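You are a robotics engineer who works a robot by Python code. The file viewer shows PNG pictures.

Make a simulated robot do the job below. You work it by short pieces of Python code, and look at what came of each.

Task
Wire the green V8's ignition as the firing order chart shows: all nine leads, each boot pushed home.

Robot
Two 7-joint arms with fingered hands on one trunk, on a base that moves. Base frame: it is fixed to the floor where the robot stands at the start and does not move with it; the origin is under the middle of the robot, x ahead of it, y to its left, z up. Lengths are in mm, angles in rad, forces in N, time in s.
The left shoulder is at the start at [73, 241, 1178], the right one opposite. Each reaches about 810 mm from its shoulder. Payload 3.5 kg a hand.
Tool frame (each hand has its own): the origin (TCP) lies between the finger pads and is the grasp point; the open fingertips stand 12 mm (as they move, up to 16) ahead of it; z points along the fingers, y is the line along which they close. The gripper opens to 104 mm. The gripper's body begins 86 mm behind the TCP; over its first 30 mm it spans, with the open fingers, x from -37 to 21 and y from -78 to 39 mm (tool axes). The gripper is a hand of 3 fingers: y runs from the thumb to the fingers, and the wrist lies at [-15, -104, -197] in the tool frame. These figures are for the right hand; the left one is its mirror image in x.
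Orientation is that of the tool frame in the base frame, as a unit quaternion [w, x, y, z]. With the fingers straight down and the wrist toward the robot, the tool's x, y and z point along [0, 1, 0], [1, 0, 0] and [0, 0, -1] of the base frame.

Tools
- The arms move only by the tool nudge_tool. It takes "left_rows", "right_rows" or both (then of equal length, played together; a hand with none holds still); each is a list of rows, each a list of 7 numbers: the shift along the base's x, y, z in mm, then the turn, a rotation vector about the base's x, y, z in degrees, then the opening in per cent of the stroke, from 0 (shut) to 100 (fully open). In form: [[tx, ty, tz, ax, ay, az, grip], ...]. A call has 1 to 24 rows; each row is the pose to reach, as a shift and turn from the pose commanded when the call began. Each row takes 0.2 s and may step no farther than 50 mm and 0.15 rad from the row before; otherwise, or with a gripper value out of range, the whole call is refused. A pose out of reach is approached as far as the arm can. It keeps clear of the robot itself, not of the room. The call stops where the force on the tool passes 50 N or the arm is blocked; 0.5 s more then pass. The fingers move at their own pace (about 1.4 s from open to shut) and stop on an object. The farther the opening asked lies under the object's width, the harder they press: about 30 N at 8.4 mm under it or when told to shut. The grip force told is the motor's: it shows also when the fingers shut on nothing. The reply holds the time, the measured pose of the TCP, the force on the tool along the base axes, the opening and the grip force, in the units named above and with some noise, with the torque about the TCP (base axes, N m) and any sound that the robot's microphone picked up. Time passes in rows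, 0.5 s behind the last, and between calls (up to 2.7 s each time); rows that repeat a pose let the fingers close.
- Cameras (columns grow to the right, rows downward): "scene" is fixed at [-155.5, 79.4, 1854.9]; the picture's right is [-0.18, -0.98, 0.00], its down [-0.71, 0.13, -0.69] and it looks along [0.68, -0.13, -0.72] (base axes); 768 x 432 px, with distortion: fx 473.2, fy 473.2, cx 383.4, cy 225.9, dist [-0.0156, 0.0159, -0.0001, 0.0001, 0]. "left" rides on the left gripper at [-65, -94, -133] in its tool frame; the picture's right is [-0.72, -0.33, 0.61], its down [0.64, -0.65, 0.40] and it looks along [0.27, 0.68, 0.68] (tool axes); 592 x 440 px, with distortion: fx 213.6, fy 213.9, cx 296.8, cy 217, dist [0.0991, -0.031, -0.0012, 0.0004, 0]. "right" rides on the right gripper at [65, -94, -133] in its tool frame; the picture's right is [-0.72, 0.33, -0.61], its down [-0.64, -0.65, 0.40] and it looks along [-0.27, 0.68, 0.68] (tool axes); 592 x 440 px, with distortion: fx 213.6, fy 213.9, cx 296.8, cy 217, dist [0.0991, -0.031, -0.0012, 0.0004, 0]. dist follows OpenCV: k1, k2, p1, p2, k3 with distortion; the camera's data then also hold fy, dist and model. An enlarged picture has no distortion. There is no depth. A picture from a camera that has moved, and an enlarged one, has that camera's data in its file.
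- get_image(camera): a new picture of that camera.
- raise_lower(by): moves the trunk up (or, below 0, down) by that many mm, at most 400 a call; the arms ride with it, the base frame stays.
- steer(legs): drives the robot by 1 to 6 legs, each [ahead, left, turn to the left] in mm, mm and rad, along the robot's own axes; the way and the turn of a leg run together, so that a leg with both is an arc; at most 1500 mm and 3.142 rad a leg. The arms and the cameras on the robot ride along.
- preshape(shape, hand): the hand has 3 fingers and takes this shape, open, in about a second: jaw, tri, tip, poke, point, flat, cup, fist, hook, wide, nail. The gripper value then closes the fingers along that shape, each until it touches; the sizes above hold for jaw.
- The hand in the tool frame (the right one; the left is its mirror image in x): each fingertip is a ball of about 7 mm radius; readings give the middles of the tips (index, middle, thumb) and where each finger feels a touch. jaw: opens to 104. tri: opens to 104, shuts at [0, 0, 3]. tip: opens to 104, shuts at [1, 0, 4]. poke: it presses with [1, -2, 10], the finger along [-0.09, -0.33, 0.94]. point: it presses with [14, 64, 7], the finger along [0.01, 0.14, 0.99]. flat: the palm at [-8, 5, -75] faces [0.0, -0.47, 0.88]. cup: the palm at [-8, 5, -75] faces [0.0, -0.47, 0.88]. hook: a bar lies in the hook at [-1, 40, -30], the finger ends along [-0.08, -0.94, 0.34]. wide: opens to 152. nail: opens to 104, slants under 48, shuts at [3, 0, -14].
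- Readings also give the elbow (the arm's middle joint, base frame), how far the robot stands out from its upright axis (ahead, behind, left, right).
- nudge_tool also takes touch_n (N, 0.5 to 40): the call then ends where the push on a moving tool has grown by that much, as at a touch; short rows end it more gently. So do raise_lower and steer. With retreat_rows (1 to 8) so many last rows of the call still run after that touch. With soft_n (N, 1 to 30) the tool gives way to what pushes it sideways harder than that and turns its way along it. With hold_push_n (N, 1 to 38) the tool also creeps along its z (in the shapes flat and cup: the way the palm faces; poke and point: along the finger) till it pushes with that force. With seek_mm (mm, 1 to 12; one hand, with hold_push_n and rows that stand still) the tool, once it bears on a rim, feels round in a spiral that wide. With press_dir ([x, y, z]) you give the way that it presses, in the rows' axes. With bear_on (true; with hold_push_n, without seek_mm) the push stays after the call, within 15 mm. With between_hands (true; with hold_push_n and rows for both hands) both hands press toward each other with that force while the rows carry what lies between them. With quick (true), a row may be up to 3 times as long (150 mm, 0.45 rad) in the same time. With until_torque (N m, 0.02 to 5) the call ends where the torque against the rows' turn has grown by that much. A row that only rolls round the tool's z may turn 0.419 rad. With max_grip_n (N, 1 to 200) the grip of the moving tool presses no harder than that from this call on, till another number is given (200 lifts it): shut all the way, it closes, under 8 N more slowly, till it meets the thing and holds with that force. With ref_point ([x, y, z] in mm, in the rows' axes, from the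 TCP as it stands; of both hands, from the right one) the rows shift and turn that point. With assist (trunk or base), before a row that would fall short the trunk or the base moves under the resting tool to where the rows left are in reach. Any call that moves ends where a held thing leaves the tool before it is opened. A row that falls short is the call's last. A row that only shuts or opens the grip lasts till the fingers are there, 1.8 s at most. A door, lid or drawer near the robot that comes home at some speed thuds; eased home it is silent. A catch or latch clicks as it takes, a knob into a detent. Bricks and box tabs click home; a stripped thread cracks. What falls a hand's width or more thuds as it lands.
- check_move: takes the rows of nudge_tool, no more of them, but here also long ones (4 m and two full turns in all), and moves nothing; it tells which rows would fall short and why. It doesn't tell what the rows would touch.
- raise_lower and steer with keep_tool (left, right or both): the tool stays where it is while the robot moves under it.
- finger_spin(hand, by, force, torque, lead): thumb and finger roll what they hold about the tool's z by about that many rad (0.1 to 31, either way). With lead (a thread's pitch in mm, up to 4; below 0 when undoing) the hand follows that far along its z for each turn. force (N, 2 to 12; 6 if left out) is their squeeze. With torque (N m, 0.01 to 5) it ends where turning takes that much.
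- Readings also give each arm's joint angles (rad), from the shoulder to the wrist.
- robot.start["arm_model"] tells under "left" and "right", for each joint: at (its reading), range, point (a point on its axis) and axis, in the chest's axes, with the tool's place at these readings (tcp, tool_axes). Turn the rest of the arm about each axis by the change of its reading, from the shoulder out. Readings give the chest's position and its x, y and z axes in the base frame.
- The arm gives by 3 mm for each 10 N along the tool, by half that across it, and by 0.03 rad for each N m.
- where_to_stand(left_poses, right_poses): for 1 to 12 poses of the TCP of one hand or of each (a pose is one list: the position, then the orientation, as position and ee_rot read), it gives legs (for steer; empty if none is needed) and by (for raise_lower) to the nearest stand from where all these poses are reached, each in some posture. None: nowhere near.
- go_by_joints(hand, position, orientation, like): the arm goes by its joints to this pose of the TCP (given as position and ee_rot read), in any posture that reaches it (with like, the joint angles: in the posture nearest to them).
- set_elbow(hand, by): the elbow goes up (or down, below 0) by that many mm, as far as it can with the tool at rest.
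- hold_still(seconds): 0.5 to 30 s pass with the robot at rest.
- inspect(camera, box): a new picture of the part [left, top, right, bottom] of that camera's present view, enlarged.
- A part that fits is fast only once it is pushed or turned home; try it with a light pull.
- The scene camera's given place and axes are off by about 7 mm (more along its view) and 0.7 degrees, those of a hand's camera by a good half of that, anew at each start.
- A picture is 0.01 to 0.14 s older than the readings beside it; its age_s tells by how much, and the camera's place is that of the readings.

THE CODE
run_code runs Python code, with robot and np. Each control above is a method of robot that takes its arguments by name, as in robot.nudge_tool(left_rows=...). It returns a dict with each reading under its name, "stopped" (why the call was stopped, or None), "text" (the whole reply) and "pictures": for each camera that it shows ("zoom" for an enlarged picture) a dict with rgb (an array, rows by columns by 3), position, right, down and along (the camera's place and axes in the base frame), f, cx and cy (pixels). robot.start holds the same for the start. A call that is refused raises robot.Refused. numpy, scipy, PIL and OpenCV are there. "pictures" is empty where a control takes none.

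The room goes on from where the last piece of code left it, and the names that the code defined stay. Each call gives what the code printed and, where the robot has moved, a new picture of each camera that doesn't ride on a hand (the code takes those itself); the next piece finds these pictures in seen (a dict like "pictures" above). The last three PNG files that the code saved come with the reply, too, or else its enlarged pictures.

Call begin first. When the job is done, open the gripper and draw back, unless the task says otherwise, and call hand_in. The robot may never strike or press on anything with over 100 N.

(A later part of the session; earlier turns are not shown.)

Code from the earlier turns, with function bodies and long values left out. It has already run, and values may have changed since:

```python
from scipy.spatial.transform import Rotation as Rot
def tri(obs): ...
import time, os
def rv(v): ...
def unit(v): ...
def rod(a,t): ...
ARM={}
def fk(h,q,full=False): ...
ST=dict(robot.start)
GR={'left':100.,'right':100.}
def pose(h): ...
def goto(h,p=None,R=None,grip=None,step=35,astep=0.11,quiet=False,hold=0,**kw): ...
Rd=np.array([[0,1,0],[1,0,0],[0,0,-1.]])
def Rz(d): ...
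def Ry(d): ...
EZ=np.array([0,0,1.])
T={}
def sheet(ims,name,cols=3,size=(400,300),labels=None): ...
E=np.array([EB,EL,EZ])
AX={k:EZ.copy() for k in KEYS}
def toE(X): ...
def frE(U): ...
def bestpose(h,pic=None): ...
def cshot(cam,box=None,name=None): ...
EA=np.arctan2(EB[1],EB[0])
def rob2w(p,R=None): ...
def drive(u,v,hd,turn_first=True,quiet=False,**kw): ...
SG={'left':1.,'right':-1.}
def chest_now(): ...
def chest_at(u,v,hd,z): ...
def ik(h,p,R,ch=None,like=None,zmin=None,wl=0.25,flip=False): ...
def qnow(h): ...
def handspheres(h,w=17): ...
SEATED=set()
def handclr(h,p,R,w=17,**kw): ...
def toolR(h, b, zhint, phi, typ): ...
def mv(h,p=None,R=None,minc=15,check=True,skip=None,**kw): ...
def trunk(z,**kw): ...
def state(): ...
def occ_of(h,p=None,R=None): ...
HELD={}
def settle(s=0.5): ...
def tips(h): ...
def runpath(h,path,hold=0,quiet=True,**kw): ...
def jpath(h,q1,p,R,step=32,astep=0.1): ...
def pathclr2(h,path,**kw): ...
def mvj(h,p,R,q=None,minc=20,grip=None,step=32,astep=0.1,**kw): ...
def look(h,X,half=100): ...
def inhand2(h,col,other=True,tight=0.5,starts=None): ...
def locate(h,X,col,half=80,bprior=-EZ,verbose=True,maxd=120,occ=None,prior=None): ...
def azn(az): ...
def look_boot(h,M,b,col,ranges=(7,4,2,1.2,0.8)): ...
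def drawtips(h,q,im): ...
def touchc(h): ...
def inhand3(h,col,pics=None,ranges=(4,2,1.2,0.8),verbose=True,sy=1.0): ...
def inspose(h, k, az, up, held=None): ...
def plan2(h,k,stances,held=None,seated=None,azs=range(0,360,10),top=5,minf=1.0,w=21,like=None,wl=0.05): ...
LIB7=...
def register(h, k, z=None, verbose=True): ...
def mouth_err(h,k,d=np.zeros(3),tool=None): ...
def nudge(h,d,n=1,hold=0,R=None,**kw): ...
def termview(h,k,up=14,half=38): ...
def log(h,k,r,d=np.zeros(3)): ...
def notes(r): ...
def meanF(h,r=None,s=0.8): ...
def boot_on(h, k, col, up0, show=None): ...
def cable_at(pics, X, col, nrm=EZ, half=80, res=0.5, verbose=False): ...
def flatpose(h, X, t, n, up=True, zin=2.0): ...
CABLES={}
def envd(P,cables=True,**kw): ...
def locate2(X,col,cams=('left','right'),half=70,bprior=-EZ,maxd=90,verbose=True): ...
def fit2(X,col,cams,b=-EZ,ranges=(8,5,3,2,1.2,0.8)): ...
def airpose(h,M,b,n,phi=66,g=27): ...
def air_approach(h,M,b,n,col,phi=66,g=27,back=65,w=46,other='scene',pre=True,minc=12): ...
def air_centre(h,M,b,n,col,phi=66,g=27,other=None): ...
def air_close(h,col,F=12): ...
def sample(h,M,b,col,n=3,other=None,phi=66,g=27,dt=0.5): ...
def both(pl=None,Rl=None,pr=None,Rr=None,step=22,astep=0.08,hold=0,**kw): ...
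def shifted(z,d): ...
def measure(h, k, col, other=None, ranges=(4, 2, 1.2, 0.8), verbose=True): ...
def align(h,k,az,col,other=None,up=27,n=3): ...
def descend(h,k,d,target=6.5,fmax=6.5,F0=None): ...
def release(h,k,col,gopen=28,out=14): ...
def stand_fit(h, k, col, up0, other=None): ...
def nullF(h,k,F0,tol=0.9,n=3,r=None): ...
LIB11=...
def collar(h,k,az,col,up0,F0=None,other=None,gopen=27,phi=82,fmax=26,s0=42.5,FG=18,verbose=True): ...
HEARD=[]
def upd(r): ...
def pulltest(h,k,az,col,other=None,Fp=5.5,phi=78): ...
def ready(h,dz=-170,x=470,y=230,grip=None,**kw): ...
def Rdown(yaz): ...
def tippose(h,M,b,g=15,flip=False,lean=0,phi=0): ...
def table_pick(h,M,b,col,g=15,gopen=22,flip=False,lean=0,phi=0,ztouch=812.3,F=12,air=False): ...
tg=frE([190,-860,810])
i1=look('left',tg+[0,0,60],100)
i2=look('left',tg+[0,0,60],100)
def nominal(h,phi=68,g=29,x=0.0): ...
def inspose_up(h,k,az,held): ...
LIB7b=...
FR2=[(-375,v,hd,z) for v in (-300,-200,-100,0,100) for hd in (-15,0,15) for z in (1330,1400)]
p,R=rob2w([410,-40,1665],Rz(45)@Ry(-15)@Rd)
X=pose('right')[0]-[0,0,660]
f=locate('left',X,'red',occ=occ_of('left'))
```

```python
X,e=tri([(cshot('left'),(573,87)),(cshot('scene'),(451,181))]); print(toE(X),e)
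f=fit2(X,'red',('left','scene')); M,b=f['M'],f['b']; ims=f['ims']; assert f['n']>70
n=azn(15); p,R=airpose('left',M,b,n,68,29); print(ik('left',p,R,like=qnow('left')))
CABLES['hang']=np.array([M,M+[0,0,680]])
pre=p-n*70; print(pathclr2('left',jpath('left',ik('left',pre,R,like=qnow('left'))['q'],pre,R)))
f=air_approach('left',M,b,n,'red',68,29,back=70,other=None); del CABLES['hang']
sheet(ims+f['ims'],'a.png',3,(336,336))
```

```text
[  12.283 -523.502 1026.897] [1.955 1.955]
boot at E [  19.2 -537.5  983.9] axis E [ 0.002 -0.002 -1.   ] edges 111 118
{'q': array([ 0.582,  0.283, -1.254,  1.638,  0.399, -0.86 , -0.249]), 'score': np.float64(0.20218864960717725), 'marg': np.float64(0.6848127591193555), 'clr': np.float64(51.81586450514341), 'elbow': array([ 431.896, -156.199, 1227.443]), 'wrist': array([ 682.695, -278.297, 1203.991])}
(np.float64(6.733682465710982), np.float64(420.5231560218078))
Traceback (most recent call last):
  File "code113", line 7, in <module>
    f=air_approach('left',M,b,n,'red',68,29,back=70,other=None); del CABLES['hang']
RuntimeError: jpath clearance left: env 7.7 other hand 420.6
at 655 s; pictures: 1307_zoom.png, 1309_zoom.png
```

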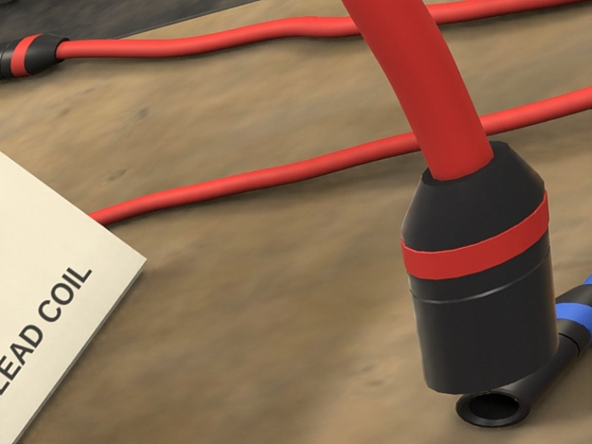

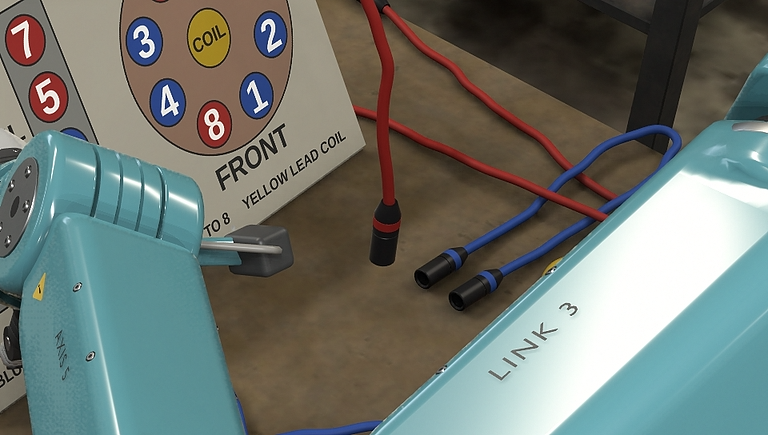

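```python
LIB13=r'''
def qclr(h,qs,ch,skip=None,held_len=0,hand_margin=True):
    c,C=ch; w=max(17,ST[h+'_grip_width']); ho='left' if h=='right' else 'right'
    So,_=handspheres(ho,max(17,ST[ho+'_grip_width'])); po,Ro=pose(ho); Po=np.c_[po+So[:,:3]@Ro.T,So[:,3]]
    Ao=fk(ho,qnow(ho),True)[2]@C.T+c; t=np.linspace(0,1,5)[:,None]; Po=np.r_[Po[::2],np.c_[Ao[3]*(1-t)+Ao[5]*t,np.full(5,55)]]
    S,_=handspheres(h,w); S=S[::2]; P=[]; tor=[]
    for q in qs:
        p,R,J,_=fk(h,q,True); loc=np.r_[np.c_[p+S[:,:3]@R.T,S[:,3]],np.c_[J[3]*(1-t)+J[5]*t,np.full(5,52)]]
        tor.append((np.linalg.norm(np.maximum(np.abs(loc[:,:3]-[0,0,-150])-[130,170,260],0),axis=1)-loc[:,3]).min())
        P.append(np.c_[loc[:,:3]@C.T+c,loc[:,3]])
    P=np.array(P); F=P.reshape(-1,4); e=(envd(F[:,:3],skip=skip)-F[:,3]).reshape(len(qs),-1).min(1)
    d=(np.linalg.norm(F[:,None,:3]-Po[None,:,:3],axis=2)-F[:,3][:,None]-Po[:,3][None]).min(1).reshape(len(qs),-1).min(1)
    return np.minimum(np.minimum(e,d),np.array(tor)+35),P
def route(h,q1,want=35,skip=None,n=150,seed=0,extra=None):
    ch=chest_now(); q0=qnow(h); rg=ARM[h]['rng']; rng=np.random.default_rng(seed)
    e0,e1=qclr(h,[q0,q1],ch,skip)[0]
    def score(qs):
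        Q=np.concatenate([np.linspace(a,b,max(3,int(np.abs(a-b).max()/0.07))) for a,b in zip(qs[:-1],qs[1:])]); c,P=qclr(h,Q,ch,skip)
        tip=P[:,0,:3]; need=np.minimum(want,np.minimum(e0-2+0.35*np.linalg.norm(tip-tip[0],axis=1),e1-2+0.35*np.linalg.norm(tip-tip[-1],axis=1)))
        v=min(0,(c-need).min())
        if extra is not None: v=min(v,extra(Q))
        return v,sum(np.abs(a-b).max() for a,b in zip(qs[:-1],qs[1:]))
    best=(score([q0,q1]),[q1])
    if best[0][0]>=0: return best
    for i in range(n):
        base=best[1][0] if (len(best[1])>1 and i%2) else q0+(q1-q0)*rng.uniform(.2,.8)
        qv=np.clip(base+rng.normal(size=7)*rng.choice([.1,.25,.4]),rg[:,0]+.15,rg[:,1]-.12); s=score([q0,qv,q1])
        if s[0]-3*s[1]>best[0][0]-3*best[0][1]: best=(s,[qv,q1])
        if best[0][0]>=0 and i>25: break
    return best
def go(h,p,R,q=None,want=35,skip=None,grip=None,step=30,astep=0.1,tol=-8,extra=None,**kw):
    p=np.array(p,float)
    if q is None:
        s=ik(h,p,R,like=qnow(h),zmin=930,wl=0.12)
        if s is None: raise RuntimeError('no IK')
        q=s['q']
    (v,L),qs=route(h,np.array(q),want,skip,extra=extra)
    if v<tol: raise RuntimeError('no clear route: %.1f'%v)
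    if grip is not None: GR[h]=grip
    c,C=chest_now()
    for qq in qs[:-1]:
        a,B=fk(h,qq); r=runpath(h,jpath(h,qq,C@a+c,C@B,step,astep),**kw)
        if r['stopped']: raise RuntimeError('stopped')
    r=runpath(h,jpath(h,qs[-1],p,R,step,astep),**kw); p1,R1=pose(h); e=np.linalg.norm(p1-p); a=np.degrees(Rot.from_matrix(R@R1.T).magnitude())
    if r['stopped']: raise RuntimeError('stopped')
    if e>6 or a>2.5: print('!!',h,'err %.1f mm %.1f deg'%(e,a),qnow(h),np.round(q,2),notes(r))
    return r
def ready(h,dz=-170,x=470,y=230,grip=None,**kw):
    p,R=rob2w([x,SG[h]*y,ST['chest position'][2]+dz],Rz(-SG[h]*25)@Ry(-15)@Rd); return go(h,p,R,grip=grip,**kw)
'''
exec(LIB13); open('lib_route.py','w').write(LIB13)
t0=time.time(); go('left',pre,R); print(time.time()-t0)
f=air_approach('left',M,b,n,'red',68,29,other=None,pre=False); del CABLES['hang']
sheet(ims+f['ims'],'a.png',3,(336,336))
```

```text
10.451679944992065
  centring error [-2.4  0.6  1.1] axis [-0.361  0.012  0.932] edges 61 63
  centring error [ 0.5 -0.5 -1.2] axis [-0.357  0.013  0.934] edges 62 63
at 662 s; pictures: scene, a.png
```

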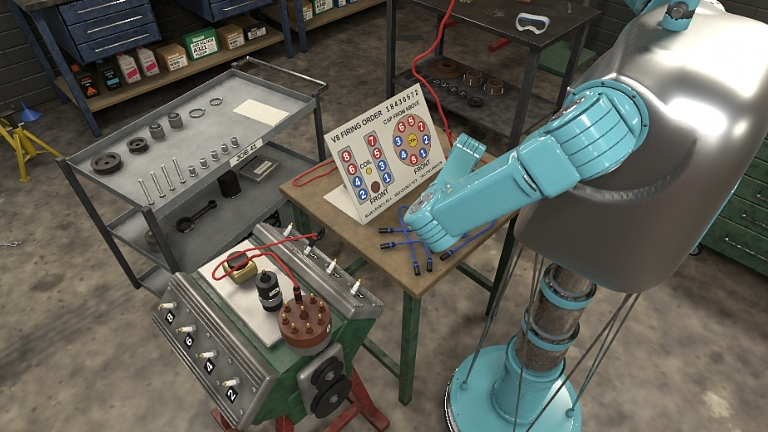

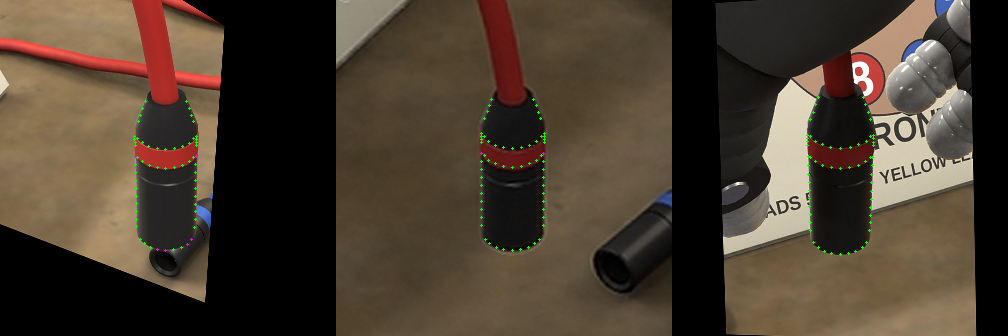

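```python
f=air_close('left','red'); settle(2); f=inhand3('left','red'); print(ST['left_touch'],ST['left_fingertips'])
sheet([drawtips('left',f['qs'][0],f['ims'][0])],'a.png',1,(336,336))
```

```text
5N 9.2 [[-5.7, 7.0, 6.2], [6.9, 7.8, 3.5], [0.9, -7.5, 3.6]] []
  12N 8.1 9.6 [[-4.8, 7.2, 4.8], [6.2, 9.1, 2.4], [-0.1, -6.7, 2.3]] []
  left mouth [-9.7  0.9 30.1] axis [-0.382  0.005  0.924] held at s=28.9 c [1.4 0.7 3.4] edges 35 38 moved 1.4 mm 1.6 deg
  left mouth [-8.8  1.5 29.9] axis [-0.365  0.018  0.931] held at s=27.8 c [1.4 1.  4. ] edges 34 38 moved 1.1 mm 1.3 deg
[[-3.5, 6.7, 5.4], [7.1, 9.5, 4.2], [-0.6, -6.2, 2.6]] [[-8.1, 9.7, 2.5], [8.8, 12.8, 4.1], [0.1, -10.6, 3.2]]
at 668 s; pictures: scene, a.png
```

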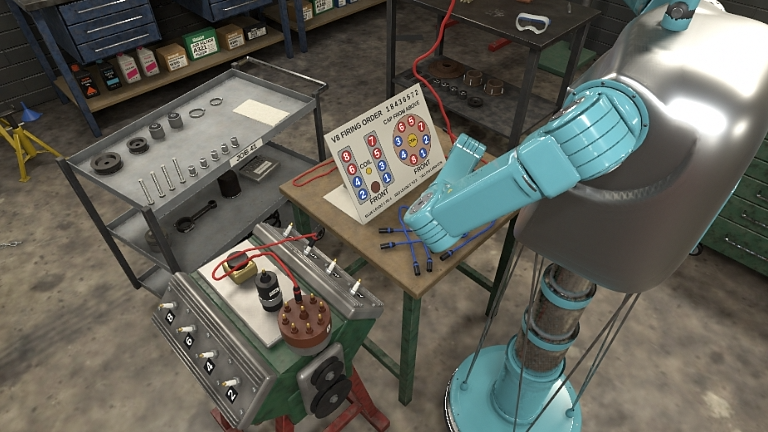

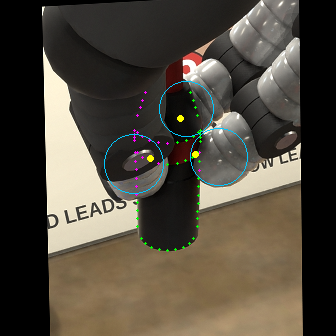

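```python
mv('left',pose('left')[0]+[0,0,80],step=20)
drive(-375,-235,0,quiet=True); trunk(1400)
p,R=rob2w([410,60,1570],Rz(55)@Ry(-15)@Rd); mvj('right',p,R,step=20)
p,R=inspose('left','c7',300,65); mvj('left',p,R,step=22,astep=0.07)
p,R=inspose('left','c7',300,34); goto('left',p,R,step=12,quiet=True,hold=2)
f,d,ok=align('left','c7',300,'red'); print(ok); state()
sheet(f['ims']+[termview('left','c7'),cshot('left')['rgb']],'a.png',3,(420,380))
```

```text
* left_touch [[-4.1, 7.0, 5.4], [7.2, 8.8, 2.9], [0.4, -5.8, 3.4]]
  * right_touch [[1.9, 5.7, 3.0], None, [0.8, -9.2, 2.9]]
  * left_touch [[-4.4, 7.2, 4.4], [7.2, 9.4, 2.1], [0.8, -5.9, 2.9]]
  * right_touch [[2.7, 5.8, 2.9], None, [1.5, -9.0, 2.6]]
  register ['c7', 'c2'] [-0.12  0.3   0.29]
  left mouth [-7.5  1.4 30.1] axis [-0.305  0.032  0.952] held at s=28.1 c [1.1 0.5 3.4] edges 35 36 moved 1.4 mm 3.7 deg
  lateral [0.2 1.1 0. ] up 34.5 tilt 3.8
  register ['c7', 'c2'] [-0.17 -0.24  0.67]
  left mouth [-7.1  1.9 31.1] axis [-0.308  0.023  0.951] held at s=28.8 c [1.8 1.2 3.6] edges 36 36 moved 1.1 mm 0.6 deg
  lateral [0.9 1.2 0. ] up 26.3 tilt 0.4
  register ['c7', 'c2'] [-0.26  0.22  0.63]
  left mouth [-7.3  1.7 30.7] axis [-0.306  0.031  0.952] held at s=28.1 c [1.3 0.9 4. ] edges 36 37 moved 0.4 mm 0.5 deg
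  lateral [ 0.5 -0.9  0. ] up 27.6 tilt 0.2
True
t 682 stance [-371. -239.   -1.] chest z 1398.6
  L E [  12.1  -39.3 1012.1] F [-0.1, 0.0, -0.9] w 8.7 gf 12.4 q [ 0.45  1.   -0.95  2.15  0.62 -0.88 -0.07]
  R E [  43.  -184.2 1567. ] F [0.2, 0.1, -1.2] w 7.7 gf 11.8 q [ 1.96  0.15 -0.84  1.39  1.47 -1.54  0.39]
at 682 s; pictures: scene, a.png
```

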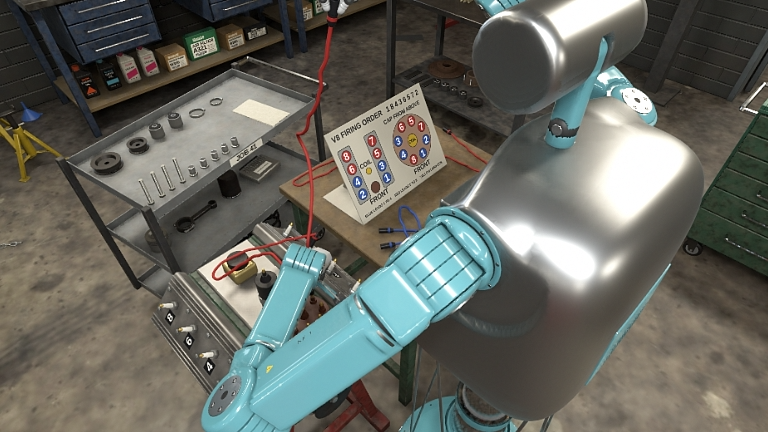

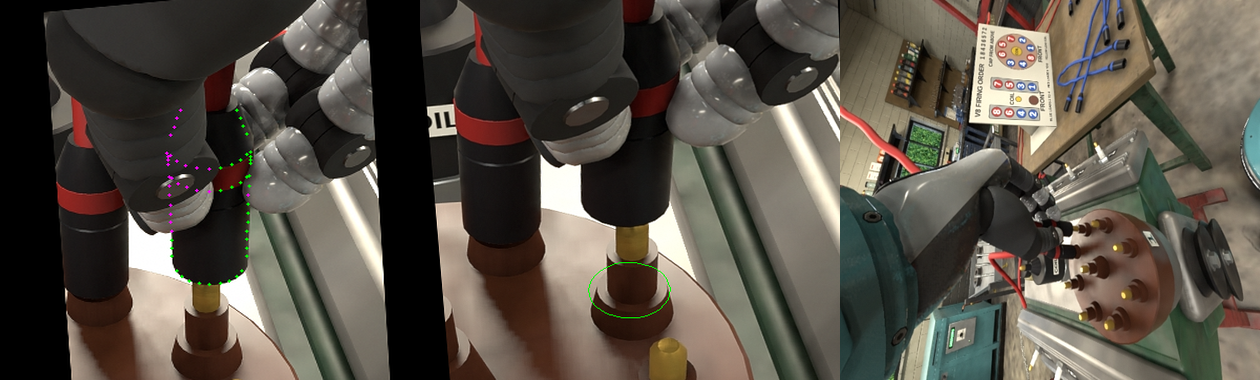

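```python
f,d,ok=align('left','c7',300,'red',n=2)
up,F0=descend('left','c7',d)
f=stand_fit('left','c7','red',up)
sheet(f['ims']+[termview('left','c7')],'a.png',2,(360,360))
```

```text
register ['c7', 'c2'] [-0.17  0.39  0.6 ]
  left mouth [-6.2  1.8 31.3] axis [-0.298  0.017  0.955] held at s=28.8 c [2.3 1.3 3.8] edges 35 35 moved 1.2 mm 0.9 deg
  lateral [-0.3  1.3  0. ] up 27.8 tilt 0.9
  register ['c2'] [-0.34 -0.27 -0.31]
  left mouth [-6.4  1.6 30.9] axis [-0.295  0.019  0.955] held at s=28.3 c [2.  1.1 3.9] edges 35 35 moved 0.5 mm 0.2 deg
  lateral [-0.5  0.3  0. ] up 26.0 tilt 1.0
  up 14.2 lat [1.  0.6 0. ] Fax -0.1 Flat [0.1 0.2 0. ] w 8.7  []
  up 11.1 lat [0.4 0.1 0. ] Fax 1.5 Flat [-0.8  0.1  0. ] w 8.7  []
  up 8.8 lat [ 0.3 -0.3  0. ] Fax 4.7 Flat [-0.8 -0.2  0. ] w 8.7  []
  up 7.2 lat [ 0.4 -1.9  0. ] Fax 6.0 Flat [-1.4 -0.   0. ] w 8.7  []
  standing: up 7.5 tilt [-3.4  1.8  0.1] edges 35 35
at 690 s; pictures: scene, a.png
```

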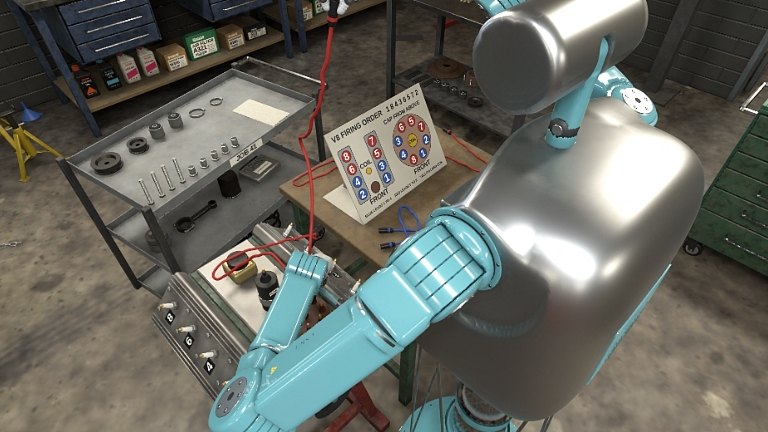

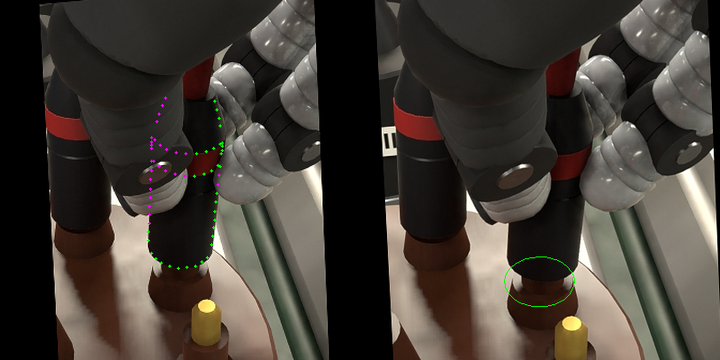

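```python
LIB11+=r'''
def push_direct(h,k,d,F0,FG=19,fmax=22,upmin=-3):
    a=AX[k]; n0=len(HEARD); r=nudge(h,[0,0,0],hold=3,max_grip_n=FG); w0=r[h+'_grip_width']; print('  grip',w0,r[h+'_grip_force'],ST[h+'_touch'])
    for i in range(7):
        F=meanF(h,r)-F0; Fl=F-(F@a)*a; e,up,_=mouth_err(h,k,d)
        if F@a>fmax or up<upmin or r['stopped'] or r[h+'_grip_width']<w0-4: break
        r=nudge(h,-a*(5 if i==0 else 3.5)+Fl*0.25-e*0.4,n=2,hold=3); log(h,k,r,d)
        if len(HEARD)>n0: break
    F=meanF(h,r)-F0
    if len(HEARD)>n0 and F@a<13: r=nudge(h,-a*2,hold=3); log(h,k,r,d); F=meanF(h,r)-F0
    print('  ',ST[h+'_touch'],r[h+'_grip_force']); nudge(h,a*max(1,(F@a)*0.55),n=2)
    return len(HEARD)>n0
'''
exec(LIB11); open('lib_collar.py','w').write(LIB11)
snap=push_direct('left','c7',d,F0); print(snap)
f=stand_fit('left','c7','red',1 if snap else 6)
sheet(f['ims']+[termview('left','c7')],'a.png',2,(360,360))
```

```text
grip 9.1 19.3 [[-3.8, 6.1, 3.7], [7.6, 8.8, 2.5], [1.1, -6.3, 3.7]]
  up 5.9 lat [-0.6 -1.2  0. ] Fax 11.8 Flat [-1.3 -0.2  0. ] w 9.5  []
  up 1.3 lat [-0.4  0.4  0. ] Fax 16.3 Flat [-3.8 -0.7  0. ] w 10.6  []
  HEARD snap
  up -1.1 lat [-0.3  0.   0. ] Fax 16.0 Flat [-5.6 -0.3  0. ] w 10.5  [('heard', 'snap')]
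   [[-5.0, 4.7, 3.8], [9.4, 9.2, 2.1], [0.2, -6.1, 3.4]] 18.5
True
  standing: up 1.2 tilt [-1.5  0.2  0. ] edges 33 34
at 696 s; pictures: scene, a.png
```

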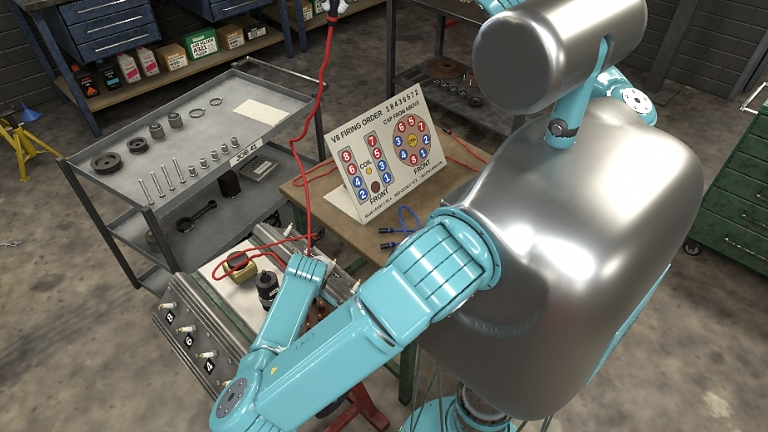

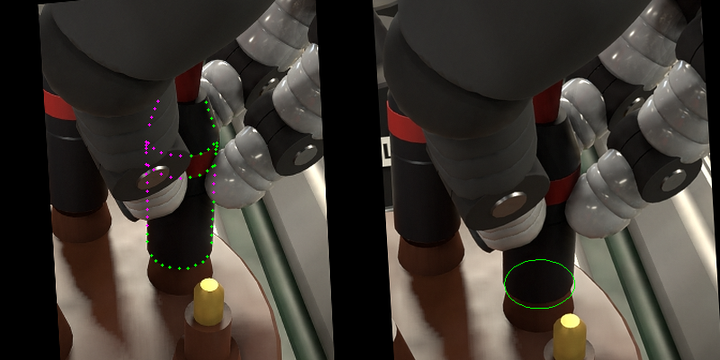

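```python
def leave(h,k,gopen=25,up=28,out=22,far=70):
    a=AX[k]; goto(h,grip=gopen,quiet=True); SEATED.add(k); pt,Rt=pose(h); nl=unit(Rt[:,2]-a*(Rt[:,2]@a))
    path=[(pt+a*up*.3-nl*out*.15,Rt),(pt+a*up*.65-nl*out*.45,Rt),(pt+a*up-nl*out,Rt)]+[(pt+a*(up+15*t)-nl*(out+far*t),Rt) for t in (.25,.5,.75,1)]
    r=runpath(h,path,touch_n=6); return nl
leave('left','c7'); state()
FR4=[(-375,v,hd,z) for v in (-700,-600,-500,-400,-300,-200,-100,0) for hd in (-30,-15,0,15,30) for z in (1130,1200,1280)]
for o in plan2('left','p7',FR4,held=nominal('left'),top=14,w=27): print(o)
```

```text
t 702 stance [-371. -239.   -1.] chest z 1399.3
  L E [ -62.1  -92.7 1027.3] F [0.9, 1.1, -0.9] w 28.3 gf 0.0 q [ 0.32  0.92 -0.98  2.42  0.34 -1.13  0.13]
  R E [  42.  -184.6 1567.5] F [-0.7, -0.9, -0.5] w 10.0 gf 11.8 q [ 1.96  0.15 -0.84  1.39  1.47 -1.54  0.39]
(1.27, 260, (-375, -500, -30, 1280), 45.2, 56, 62, [0.7, 0.7, -0.2, 0.8, 0.6, -1.4, -1.7])
(1.27, 270, (-375, -600, -30, 1280), 45.2, 58, 65, [0.6, 0.7, 0.2, 0.8, 0.4, -1.3, -1.9])
(1.27, 280, (-375, -700, -30, 1200), 45.2, 59, 66, [0.6, 0.7, 0.7, 1.0, 0.1, -1.4, -2.1])
(1.27, 290, (-375, -700, -30, 1200), 45.2, 55, 64, [0.5, 0.7, 0.7, 1.1, 0.2, -1.3, -1.9])
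(1.27, 300, (-375, -700, -30, 1200), 45.2, 49, 61, [0.4, 0.7, 0.6, 1.2, 0.2, -1.2, -1.6])
(1.26, 250, (-375, -500, -15, 1130), 45.2, 53, 59, [1.5, 0.7, -1.3, 0.8, 1.3, -1.5, -1.7])
(1.25, 310, (-375, -700, -30, 1280), 45.2, 42, 55, [0.3, 0.7, 0.4, 0.9, 0.2, -0.8, -1.3])
(1.24, 240, (-375, -400, -30, 1200), 44.7, 52, 55, [1.3, 0.8, -1.1, 0.8, 1.3, -1.5, -1.7])
(1.17, 320, (-375, -700, -30, 1200), 45.2, 33, 47, [0.2, 0.7, 0.5, 1.3, 0.1, -1.0, -1.1])
(1.15, 230, (-375, -400, -30, 1130), 42.5, 51, 51, [1.8, 0.9, -1.9, 0.9, 1.8, -1.6, -1.8])
(1.07, 330, (-375, -700, -30, 1200), 43.7, 22, 37, [0.2, 0.7, 0.5, 1.3, -0.1, -0.9, -0.8])
(0.98, 220, (-375, -400, -30, 1130), 42.4, 48, 48, [1.7, 0.8, -1.7, 0.6, 1.7, -1.7, -2.1])
(0.95, 340, (-375, -700, -30, 1200), 44.0, 11, 26, [0.2, 0.7, 0.4, 1.3, -0.2, -0.9, -0.5])
at 702 s; pictures: scene
```

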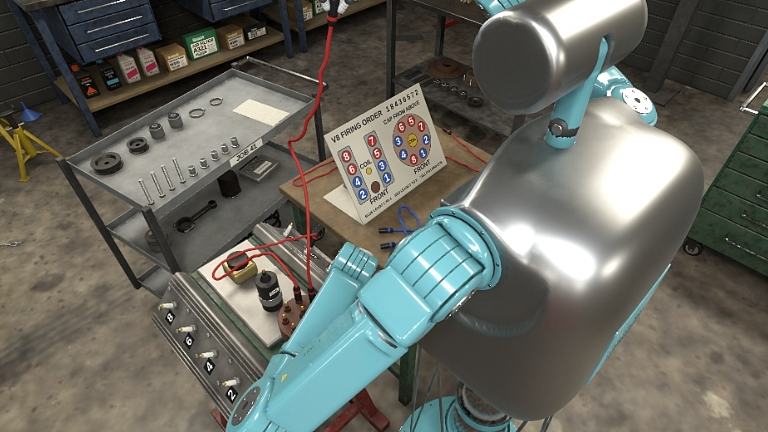

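```python
LIB14=r'''
def frame_from(bl,b,yw):
    yl=unit(np.array([0,1.,0])-bl*bl[1]); yw=unit(yw-b*(yw@b)); return np.array([b,yw,np.cross(b,yw)]).T@np.array([bl,yl,np.cross(bl,yl)])
def hh_clr(hg,pg,Rg,hr,pr,Rr,wr=40):
    A,_=handspheres(hg,17); B,_=handspheres(hr,wr); PA=pg+A[:,:3]@Rg.T; PB=pr+B[:,:3]@Rr.T
    return (np.linalg.norm(PA[:,None]-PB[None],axis=2)-A[:,3][:,None]-B[:,3][None]).min()
def recv_pose(hr,M,b,roll,phi=68,g=31):
    up=unit(EZ-b*b[2]); n=rod(b,np.radians(roll))@(-up); R=toolR(hr,b,n,phi,'A'); return M-R@nominal(hr,phi,g)[0],R,n
def plan_handover(hg,k,dist,stances,azs,els=(15,25,35),top=5,rolls=(-45,-20,0,20,45),dels=(0,12)):
    hr='left' if hg=='right' else 'right'; Ml,bl=np.array([1.,0,-11]),np.array([0,0,-1.]); c0=T[k]+[0,0,30]; out=[]
    for az in azs:
      for el in els:
        dv=azn(az)*np.cos(np.radians(el))+EZ*np.sin(np.radians(el)); M=c0+dv*dist
        for de in dels:
          b=azn(az)*np.cos(np.radians(el+de))+EZ*np.sin(np.radians(el+de)); up=unit(EZ-b*b[2])
          for st in stances:
            ch=chest_at(*st); G=[];Rc=[]
            for ro in (-30,0,30):
                Rg=frame_from(bl,b,rod(b,np.radians(ro))@up); pg=M-Rg@Ml; s=ik(hg,pg,Rg,ch,zmin=980,flip=True)
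                if s and min(handclr(hg,pg,Rg,cables=False))>30: G.append((s['score']-abs(ro)/600-max(0,0.35-abs(s['q'][5]))*0.4,ro,pg,Rg,s['q']))
            if not G: continue
            for ro in rolls:
                pr,Rr,n=recv_pose(hr,M,b,ro); s=ik(hr,pr,Rr,ch,zmin=1000); s2=ik(hr,pr-n*70-b*30,Rr,ch,zmin=1000)
                if s and s2 and min(handclr(hr,pr,Rr,cables=False))>40: Rc.append((min(s['score'],s2['score'])-abs(ro)/900-max(0,0.35-abs(s['q'][5]))*0.4,ro,pr,Rr,s['q']))
            if not Rc: continue
            g=max(G,key=lambda t:t[0]); r=max(Rc,key=lambda t:t[0])
            out.append(dict(score=min(g[0],r[0])+0.2*(g[0]+r[0]),az=az,el=el,de=de,st=st,M=M,b=b,g=g,r=r))
    out.sort(key=lambda t:-t['score'])
    for o in out[:top]: print(round(o['score'],2),'az',o['az'],'el',o['el'],o['de'],o['st'],toE(o['M']).round(),'giver',o['g'][1],o['g'][4].round(1),'recv',o['r'][1],o['r'][4].round(1))
    return out[:top]
'''
exec(LIB14); open('lib_ho.py','w').write(LIB14)
t0=time.time()
HO=plan_handover('right','c7',590,[(-385,v,hd,z) for v in (-600,-500,-400) for hd in (-15,0,15) for z in (1330,1400)],(-90,-80,-70),els=(20,30,40),top=8); print(time.time()-t0)
```

```text
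0.62 az -80 el 40 12 (-385, -600, 15, 1400) [  95. -485. 1378.] giver 0 [ 1.5  0.6 -1.2  1.4  2.3 -0.9 -0.9] recv 0 [ 0.9  0.6 -1.2  1.7 -2.  -0.4 -1.4]
0.62 az -90 el 40 12 (-385, -600, 15, 1400) [  16. -492. 1378.] giver 0 [ 1.3  0.7 -1.   2.   1.7 -0.7 -0.1] recv 0 [ 0.8  0.8 -1.1  1.9 -2.4 -0.4 -1. ]
0.62 az -80 el 30 12 (-385, -500, 0, 1400) [ 105. -543. 1294.] giver 0 [ 1.3  0.5 -1.2  1.1 -0.5  1.2  1.7] recv 0 [ 0.7  0.6 -1.2  1.8 -1.3 -0.5 -2.4]
0.62 az -80 el 20 0 (-385, -500, 0, 1330) [ 113. -586. 1200.] giver 0 [ 1.1  0.5 -1.2  1.  -0.1  1.4  1.4] recv 0 [ 0.7  0.5 -1.   2.  -0.1 -0.5  2.4]
0.62 az -80 el 40 12 (-385, -500, 15, 1330) [  95. -485. 1378.] giver 0 [ 1.4  0.7 -0.7  1.6  2.2 -1.2 -0.6] recv 0 [ 1.   0.4 -1.2  1.9 -0.9 -0.4 -2.5]
0.61 az -80 el 40 12 (-385, -500, 0, 1400) [  95. -485. 1378.] giver 0 [ 1.5  0.4 -1.2  1.2 -0.7  1.1  2. ] recv 0 [ 0.7  0.7 -1.1  2.  -1.3 -0.5 -2.3]
0.61 az -80 el 40 12 (-385, -400, 0, 1400) [  95. -485. 1378.] giver 0 [ 1.5  0.6 -1.2  1.2 -0.6  1.3  2. ] recv 0 [ 0.8  0.4 -1.2  1.9 -1.1 -0.6 -2.5]
0.61 az -90 el 20 0 (-385, -500, 15, 1330) [  16. -594. 1200.] giver 0 [-0.   0.7  0.1  2.  -0.6  1.   1.7] recv 0 [ 0.8  0.3 -1.2  2.   0.3 -0.4  2.1]
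3.8815689086914062
at 702 s; pictures: none, as the robot has not moved
```

```python
LIB14=LIB14.replace("for ro in (-30,0,30):","for ro in (-90,-60,-30,0,30,60,90):").replace("s=ik(hg,pg,Rg,ch,zmin=980,flip=True)","s=ik(hg,pg,Rg,ch,zmin=980,like=QG,wl=0.15)").replace("s=ik(hr,pr,Rr,ch,zmin=1000);","s=ik(hr,pr,Rr,ch,zmin=1000,like=QR,wl=0.15);")+"\nQG=np.array([1.2,0.6,-0.8,1.7,1.4,-1.1,0.4]); QR=np.array([0.7,0.6,-0.7,1.8,1.3,-1.0,0.3])\n"
exec(LIB14); open('lib_ho.py','w').write(LIB14)
HO=plan_handover('right','c7',590,[(-385,v,hd,z) for v in (-700,-600,-500,-400) for hd in (-15,0,15) for z in (1330,1400)],(-90,-80,-70),els=(10,20,30),dels=(0,10),rolls=(-60,-30,0,30,60),top=8)
```

```text
0.5 az -90 el 30 10 (-385, -700, 15, 1330) [  16. -551. 1294.] giver 0 [ 1.1  0.6 -0.9  2.   1.5 -0.5 -0.2] recv 0 [ 0.3  0.4 -0.2  2.   1.8 -0.8  0.8]
0.47 az -80 el 30 10 (-385, -700, 15, 1330) [ 105. -543. 1294.] giver -30 [ 1.   0.4 -0.7  1.7  1.5 -0.8  0.1] recv 0 [ 0.5  0.4 -0.3  1.8  1.8 -0.6  0.7]
0.46 az -90 el 30 10 (-385, -600, 15, 1330) [  16. -551. 1294.] giver 0 [ 0.7  0.7 -0.4  2.2  1.7 -0.8 -0.4] recv 0 [ 0.5  0.5 -0.6  2.1  1.6 -0.4  1. ]
0.46 az -90 el 30 0 (-385, -700, 15, 1330) [  16. -551. 1294.] giver 0 [ 1.   0.6 -0.9  2.   1.6 -0.4 -0.4] recv 0 [ 0.5  0.6 -0.3  2.   1.8 -0.7  0.8]
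0.45 az -80 el 30 10 (-385, -600, 15, 1330) [ 105. -543. 1294.] giver -30 [ 0.9  0.7 -0.5  1.9  1.7 -0.8 -0.1] recv 0 [ 0.5  0.1 -0.4  1.8  1.3 -0.5  1. ]
0.45 az -90 el 30 10 (-385, -600, 0, 1400) [  16. -551. 1294.] giver -30 [ 0.7  0.5 -0.8  2.   1.3 -0.7  0.1] recv 0 [ 0.   0.5 -0.3  2.1  1.9 -0.4  0.5]
0.45 az -80 el 30 0 (-385, -700, 15, 1330) [ 105. -543. 1294.] giver -30 [ 0.9  0.4 -0.6  1.7  1.6 -0.6 -0.1] recv 0 [ 0.7  0.6 -0.6  1.8  1.8 -0.4  0.9]
0.44 az -90 el 30 10 (-385, -700, 15, 1400) [  16. -551. 1294.] giver 0 [ 0.9  0.6 -1.   1.9  1.7 -0.4 -0.5] recv 0 [ 0.2  0.3 -0.1  1.8  1.9 -0.9  0.5]
at 702 s; pictures: none, as the robot has not moved
```

```python
LIB14+=r'''
def arc(h,k,p1,R1,step=20,astep=0.06,**kw):
    c0=T[k]+AX[k]*30; p0,R0=pose(h); d0,d1=p0-c0,p1-c0; L0,L1=np.linalg.norm(d0),np.linalg.norm(d1)
    w=Rot.align_vectors([unit(d1)],[unit(d0)])[0].as_rotvec(); wr=Rot.from_matrix(R1@R0.T).as_rotvec()
    n=int(max((np.linalg.norm(w)*max(L0,L1)+abs(L1-L0))/step,np.linalg.norm(wr)/astep))+1
    path=[(c0+rv(w*t)@unit(d0)*(L0+(L1-L0)*t),rv(wr*t)@R0) for t in np.linspace(0,1,n+1)[1:]]
    c,d=pathclr2(h,path,cables=False)
    if c<20 or d<20: raise RuntimeError('arc clearance %.0f %.0f'%(c,d))
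    idx=np.linspace(0,n-1,min(n,20)).round().astype(int)
    t=robot.check_move(**{h+'_rows':[list(map(float,np.r_[path[i][0]-p0,np.degrees(Rot.from_matrix(path[i][1]@R0.T).as_rotvec()),GR[h]])) for i in idx]})['text']
    if not t.startswith('every'): raise RuntimeError(t[:300])
    return runpath(h,path,**kw)
def giverpose(k,az,el,de,dist,ro):
    dv=azn(az)*np.cos(np.radians(el))+EZ*np.sin(np.radians(el)); M=T[k]+[0,0,30]+dv*dist
    b=azn(az)*np.cos(np.radians(el+de))+EZ*np.sin(np.radians(el+de)); Rg=frame_from(np.array([0,0,-1.]),b,rod(b,np.radians(ro))@EZ)
    return M-Rg@[1,0,-11],Rg
'''
exec(LIB14); open('lib_ho.py','w').write(LIB14)
CABLES['up']=np.array([T['c7']+[0,0,30],frE([70,-70,1250]),pose('right')[0]])
go('left',frE([-20,110,1330]),Rz(np.degrees(EA)-50)@Ry(-25)@Rd,want=45,grip=46); del CABLES['up']
pg,Rg=giverpose('c7',-85,30,10,585,-15)
arc('right','c7',pg,Rg); r=settle(); print(r['right_mean force']); tips('right'); state()
```

```text
[-0.04, -0.11, -0.28]
  tips [[0.8, 8.7, 2.8], [-8.4, -2.2, -57.3], [1.3, -11.3, 3.6]] w 8.6 gf 11.7 F [-0.1, 0.4, 0.2] z 1283.3
t 713 stance [-371. -239.   -1.] chest z 1399.3
  L E [ -21.4  111.8 1330.2] F [0.4, -0.6, 0.3] w 48.0 gf 0.1 q [ 1.    1.94 -0.92  2.09  2.66 -0.78 -1.04]
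  R E [  60.7 -535.8 1283.3] F [-0.1, 0.4, 0.2] w 8.6 gf 11.7 q [ 0.68  0.78 -0.08  1.28  2.25 -1.69 -0.99]
at 713 s; pictures: scene
```

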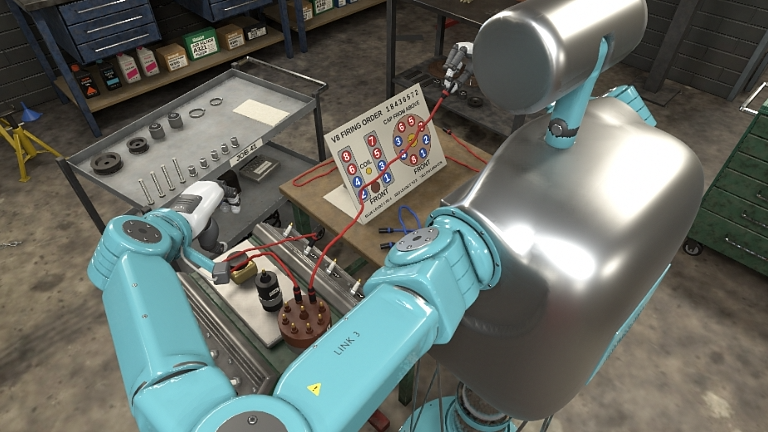

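```python
drive(-385,-650,14,turn_first=False,keep_tool='right'); trunk(1340,keep_tool='both'); state()
pt,Rt=bestpose('right'); Mg=pt+Rt@[1,0,-11]; bg=-Rt[:,2]
CABLES['up']=np.array([T['c7']+[0,0,30],(T['c7']+Mg)/2-[0,0,15],Mg-bg*40])
pr,Rr,n=recv_pose('left',Mg,bg,0); pre=pr-n*80-bg*25
s=ik('left',pre,Rr,like=QR,wl=0.15,zmin=1000); print(s)
go('left',pre,Rr,s['q']); settle()
HELD['right']=(np.array([1.,0,-11]),np.array([0,0,-1.]))
st=[(np.array([1,-1,3.5])+14.5*np.array([np.cos(a),0,-np.sin(a)]),[np.cos(a),0,-np.sin(a)]) for a in np.radians([50,70,90,110])]
f=inhand2('right','red',starts=st)
sheet(f['ims']+[cshot('left')['rgb']],'a.png',3,(420,380))
```

```text
stance [-382.93  -650.331   14.098] stop None t 724.3 [('right_touch', [[1.9, 6.1, 2.9], None, [2.4, -8.8, 3.2]])]
  * right_touch [[2.2, 5.7, 3.0], None, [2.4, -9.1, 4.3]]
t 726 stance [-383. -650.   14.] chest z 1341.9
  L E [-131.9 -226.1 1330.7] F [0.3, 0.6, 0.3] w 48.0 gf 0.0 q [ 1.01  1.96 -0.71  2.04  2.66 -0.91 -0.89]
  R E [  61.9 -538.5 1283.7] F [0.4, -0.5, -0.5] w 8.3 gf 11.4 q [ 0.8   0.42 -0.47  1.93  1.48 -0.91 -0.22]
{'q': array([ 0.467,  0.519, -0.261,  1.927,  1.87 , -0.622,  0.833]), 'score': np.float64(0.35635126722547494), 'marg': np.float64(0.6865600659356997), 'clr': np.float64(149.88931896756606), 'elbow': array([ 361.248, -237.286, 1109.964]), 'wrist': array([ 585.231, -132.239, 1240.938])}
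in hand right mouth [  3.24  -0.23 -11.77] axis [ 0.122  0.088 -0.989] edges 48 50 moved 2.4 mm 8.7 deg
at 731 s; pictures: scene, a.png
```

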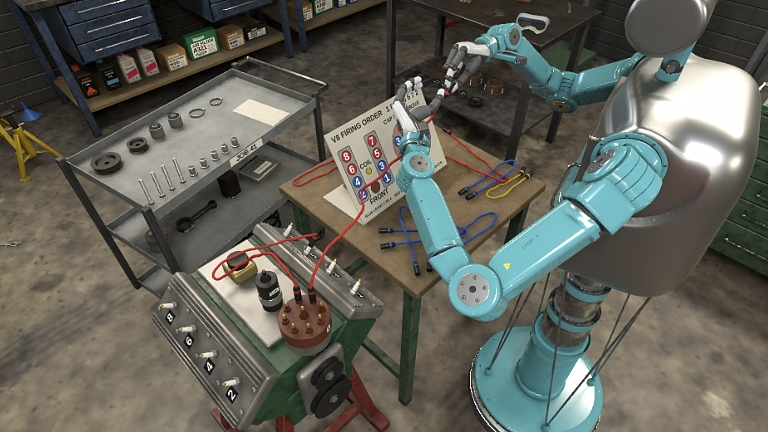

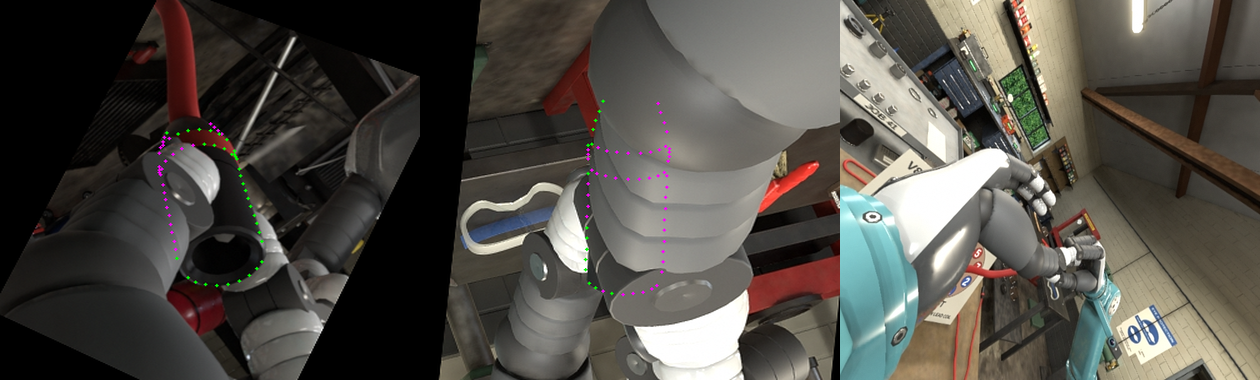

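```python
import inspect as _ins, glob
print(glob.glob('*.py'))
state()
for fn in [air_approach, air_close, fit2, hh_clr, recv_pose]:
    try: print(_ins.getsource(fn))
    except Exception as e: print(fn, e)
```

```text
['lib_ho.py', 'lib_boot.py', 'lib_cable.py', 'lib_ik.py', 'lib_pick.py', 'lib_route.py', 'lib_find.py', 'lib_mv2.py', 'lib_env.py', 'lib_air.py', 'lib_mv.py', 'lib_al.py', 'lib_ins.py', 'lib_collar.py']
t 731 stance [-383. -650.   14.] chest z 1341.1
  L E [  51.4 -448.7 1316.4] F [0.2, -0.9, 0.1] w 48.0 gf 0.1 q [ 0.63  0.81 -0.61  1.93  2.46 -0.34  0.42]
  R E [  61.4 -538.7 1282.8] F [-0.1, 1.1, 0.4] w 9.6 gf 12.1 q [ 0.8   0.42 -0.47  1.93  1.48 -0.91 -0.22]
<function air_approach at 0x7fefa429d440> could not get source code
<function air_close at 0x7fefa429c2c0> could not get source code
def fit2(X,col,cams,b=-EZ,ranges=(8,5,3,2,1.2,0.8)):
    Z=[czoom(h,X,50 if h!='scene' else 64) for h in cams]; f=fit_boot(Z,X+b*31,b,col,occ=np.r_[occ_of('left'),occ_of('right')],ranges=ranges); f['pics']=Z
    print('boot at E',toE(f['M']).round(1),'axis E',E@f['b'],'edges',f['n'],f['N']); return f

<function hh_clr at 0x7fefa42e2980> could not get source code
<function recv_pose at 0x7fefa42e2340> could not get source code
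at 731 s; pictures: none, as the robot has not moved
```

```python
import types
out=[]
for k_,v_ in list(globals().items()):
    if isinstance(v_,types.FunctionType) and not k_.startswith('_'):
        try: out.append(k_+str(_ins.signature(v_)).replace('array([0., 0., 0.])','0').replace(' ',''))
        except: pass
print('; '.join(out))
```

```text
shot(cam,name=None,box=None); camK(p); camR(p); ray(p,uv); proj(p,X); onz(p,uv,z); tri(obs); L(x,y); q2R(q); R2q(R); rv(v); unit(v); rod(a,t); fk(h,q,full=False); upd(r); pose(h); brief(r,hs=('left','right')); mkrows(h,p,R,grip=None,step=35,astep=0.11,n=None); goto(h,p=None,R=None,grip=None,step=35,astep=0.11,quiet=False,hold=0,**kw); L1(x,y); R1(x,y); Rz(d); Ry(d); Rx(d); look_pose(h,target,dist,R,uv); zoom_at(cam,full,X,half); capture(h,keys=('cc','coil','p1','p3','p5','p7','p2','p4','p6','p8')); sheet(ims,name,cols=3,size=(400,300),labels=None); least_squares(fun,x0,jac='2-point',bounds=(-inf,inf),method='trf',ftol=1e-08,xtol=1e-08,gtol=1e-08,x_scale=None,loss='linear',f_scale=1.0,diff_step=None,tr_solver=None,tr_options=None,jac_sparsity=None,max_nfev=None,verbose=0,args=(),kwargs=None,callback=None,workers=None); yellow(rgb); blobs(rgb); corr(p,h,x); resid(x,obs); orth(M); fkpose(h,st); srcpose(v,src); fit(src,perview=None); withcam(z,cam); rect(pic,center,half,up,size=400); drawcyl(im,pic,P0,ax,prof,col=(0,255,0)); toE(X); frE(U); sres(c); bestpose(h,pic=None); cshot(cam,box=None,name=None); h2(x,y); ha(x,y); ortho(pic,z,u0,u1,v0,v1,res=1.0,grid=100); czoom(cam,X,half=50,full=None); stance(); rob2w(p,R=None); drive(u,v,hd,turn_first=True,quiet=False,**kw); check_term(h,keys,full=None,verbose=True); mosaic(cam,z,u0,u1,v0,v1,res=1.0,grid=50,half=75); planeview(pic,P0,ex,ey,x0,x1,y0,y1,res=0.3,grid=20); ik_all(h,p,R); chest_now();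 chest_at(u,v,hd,z); segdist_torso(A,B); ik(h,p,R,ch=None,like=None,zmin=None,wl=0.25,flip=False); qnow(h); aim(h,target,dist,uvs,dirw=None,wdir=1.0,like=None,zmin=1000,ok=None,n=400,seed=0); handview(hv,ho,plane='x',half=110); handspheres(h,w=17); envd(P,cables=True,**kw); handclr(h,p,R,w=17,**kw); armclr(h,s,ch=None,**kw); toolR(h,b,zhint,phi,typ); wire(im,pic,segs,col=(0,255,0)); boxsegs(lo,hi,f=<function<lambda>at0x7fefa457ac00>); azdir(k,az); seatpose(h,k,az,phi,typ,g=21,up=0); plan_ins(h,k,phi,typ,stances,seated=(),g=21,azs=range(0,360,15),top=1,minf=1.5); chroma(rgb,col); boot_samples(o,M,b,P=None); pproj(q,X); occluded(o,X,S); fit_boot(pics,M,b,col,prior=None,occ=None,ranges=(5,3,2,1.2,0.8),fitprof=False,half=42,size=336); table_prior(sz=0.3); dirE(u,v,z=0); pickpose(h,M,b,typ='A',phi=0,g=21,lean=0); best_stance(items,stances,top=3,seated=None); pathclr(h,p,R,w=None,**kw); mv(h,p=None,R=None,minc=15,check=True,skip=None,**kw); extras(r); settle(s=0.5); trunk(z,**kw); state(); occ_of(h,p=None,R=None); servo(h,p,R,n=2,tol=0.4,**kw); inhand(h,col,extra=None,show=None,tight=1.0); tips(h); runpath(h,path,hold=0,quiet=True,**kw); jpath(h,q1,p,R,step=32,astep=0.1); pathclr2(h,path,**kw); mvj(h,p,R,q=None,minc=20,grip=None,step=32,astep=0.1,**kw); look(h,X,half=100); inhand2(h,col,other=True,tight=0.5,starts=None); find_boots(pic,col,dist,bprior=None); locate(h,X,col,half=80,bprior=array([-0.,-0.,-1.]),verbose=True,maxd=120,occ=None,prior=None); seed(z,uvm,uvb,bprior=array([-0.,-0.,-1.])); grasp_opts(h,M,b,phi,typ,g=26,w=50,back=55,top=3,like=True); layout(htop,Lh,phi=65,typ='B',top=5,zs=(1400,),Rtops=None); azn(az); gpose(h,M,b,n,phi,typ,g); look_boot(h,M,b,col,ranges=(7,4,2,1.2,0.8)); drawtips(h,q,im); touchc(h); inhand3(h,col,pics=None,ranges=(4,2,1.2,0.8),verbose=True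,sy=1.0); inspose(h,k,az,up,held=None); plan2(h,k,stances,held=None,seated=None,azs=range(0,360,10),top=5,minf=1.0,w=21,like=None,wl=0.05); register(h,k,z=None,verbose=True); mouth_err(h,k,d=0,tool=None); nudge(h,d,n=1,hold=0,R=None,**kw); termview(h,k,up=14,half=38); log(h,k,r,d=0); notes(r); meanF(h,r=None,s=0.8); boot_on(h,k,col,up0,show=None); cable_at(pics,X,col,nrm=array([0.,0.,1.]),half=80,res=0.5,verbose=False); flatpose(h,X,t,n,up=True,zin=2.0); locate2(X,col,cams=('left','right'),half=70,bprior=array([-0.,-0.,-1.]),maxd=90,verbose=True); fit2(X,col,cams,b=array([-0.,-0.,-1.]),ranges=(8,5,3,2,1.2,0.8)); nominal(h,phi=68,g=29,x=0.0); airpose(h,M,b,n,phi=66,g=27); air_approach(h,M,b,n,col,phi=66,g=27,back=65,w=46,other='scene',pre=True,minc=12); air_centre(h,M,b,n,col,phi=66,g=27,other=None); air_close(h,col,F=12); sample(h,M,b,col,n=3,other=None,phi=66,g=27,dt=0.5); both(pl=None,Rl=None,pr=None,Rr=None,step=22,astep=0.08,hold=0,**kw); shifted(z,d); measure(h,k,col,other=None,ranges=(4,2,1.2,0.8),verbose=True); align(h,k,az,col,other=None,up=27,n=3); descend(h,k,d,target=6.5,fmax=6.5,F0=None); collar(h,k,az,col,up0,F0=None,other=None,gopen=27,phi=82,fmax=26,s0=42.5,FG=18,verbose=True); release(h,k,col,gopen=28,out=14); stand_fit(h,k,col,up0,other=None); nullF(h,k,F0,tol=0.9,n=3,r=None); pulltest(h,k,az,col,other=None,Fp=5.5,phi=78); ready(h,dz=-170,x=470,y=230,grip=None,**kw); Rdown(yaz); tippose(h,M,b,g=15,flip=False,lean=0,phi=0); table_pick(h,M,b,col,g=15,gopen=22,flip=False,lean=0,phi=0,ztouch=812.3,F=12,air=False); inspose_up(h,k,az,held); qclr(h,qs,ch,skip=None,held_len=0,hand_margin=True); route(h,q1,want=35,skip=None,n=150,seed=0,extra=None); go(h,p,R,q=None,want=35,skip=None,grip=None,step=30,astep=0.1,tol=-8,extra=None,**kw); push_direct(h,k,d,F0,FG=19,fmax=22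,upmin=-3); leave(h,k,gopen=25,up=28,out=22,far=70); frame_from(bl,b,yw); hh_clr(hg,pg,Rg,hr,pr,Rr,wr=40); recv_pose(hr,M,b,roll,phi=68,g=31); plan_handover(hg,k,dist,stances,azs,els=(15,25,35),top=5,rolls=(-45,-20,0,20,45),dels=(0,12)); arc(h,k,p1,R1,step=20,astep=0.06,**kw); giverpose(k,az,el,de,dist,ro)
at 731 s; pictures: none, as the robot has not moved
```

```python
pt,Rt=bestpose('right'); Ml,bl=HELD['right']; M=pt+Rt@Ml; b=Rt@bl
print(toE(M).round(1),E@b, 'Mg',toE(Mg).round(1),E@bg,'n',E@n, 'pr',toE(pr).round(1))
X=M-b*22
ims=[look('left',X,70),look('right',X,60),look('scene',X,110),cshot('scene')['rgb'],cshot('left')['rgb'],cshot('right')['rgb']]
sheet(ims,'a.png',3,(520,400))
print(CABLES.keys())
```

```text
[  59.5 -547.2 1291.3] [-0.035 -0.69   0.723] Mg [  61.7 -546.5 1291.2] [ 0.067 -0.765  0.641] n [ 0.056 -0.638 -0.768] pr [  59.4 -519.8 1270.4]
dict_keys(['5', 'up'])
at 731 s; pictures: a.png
```

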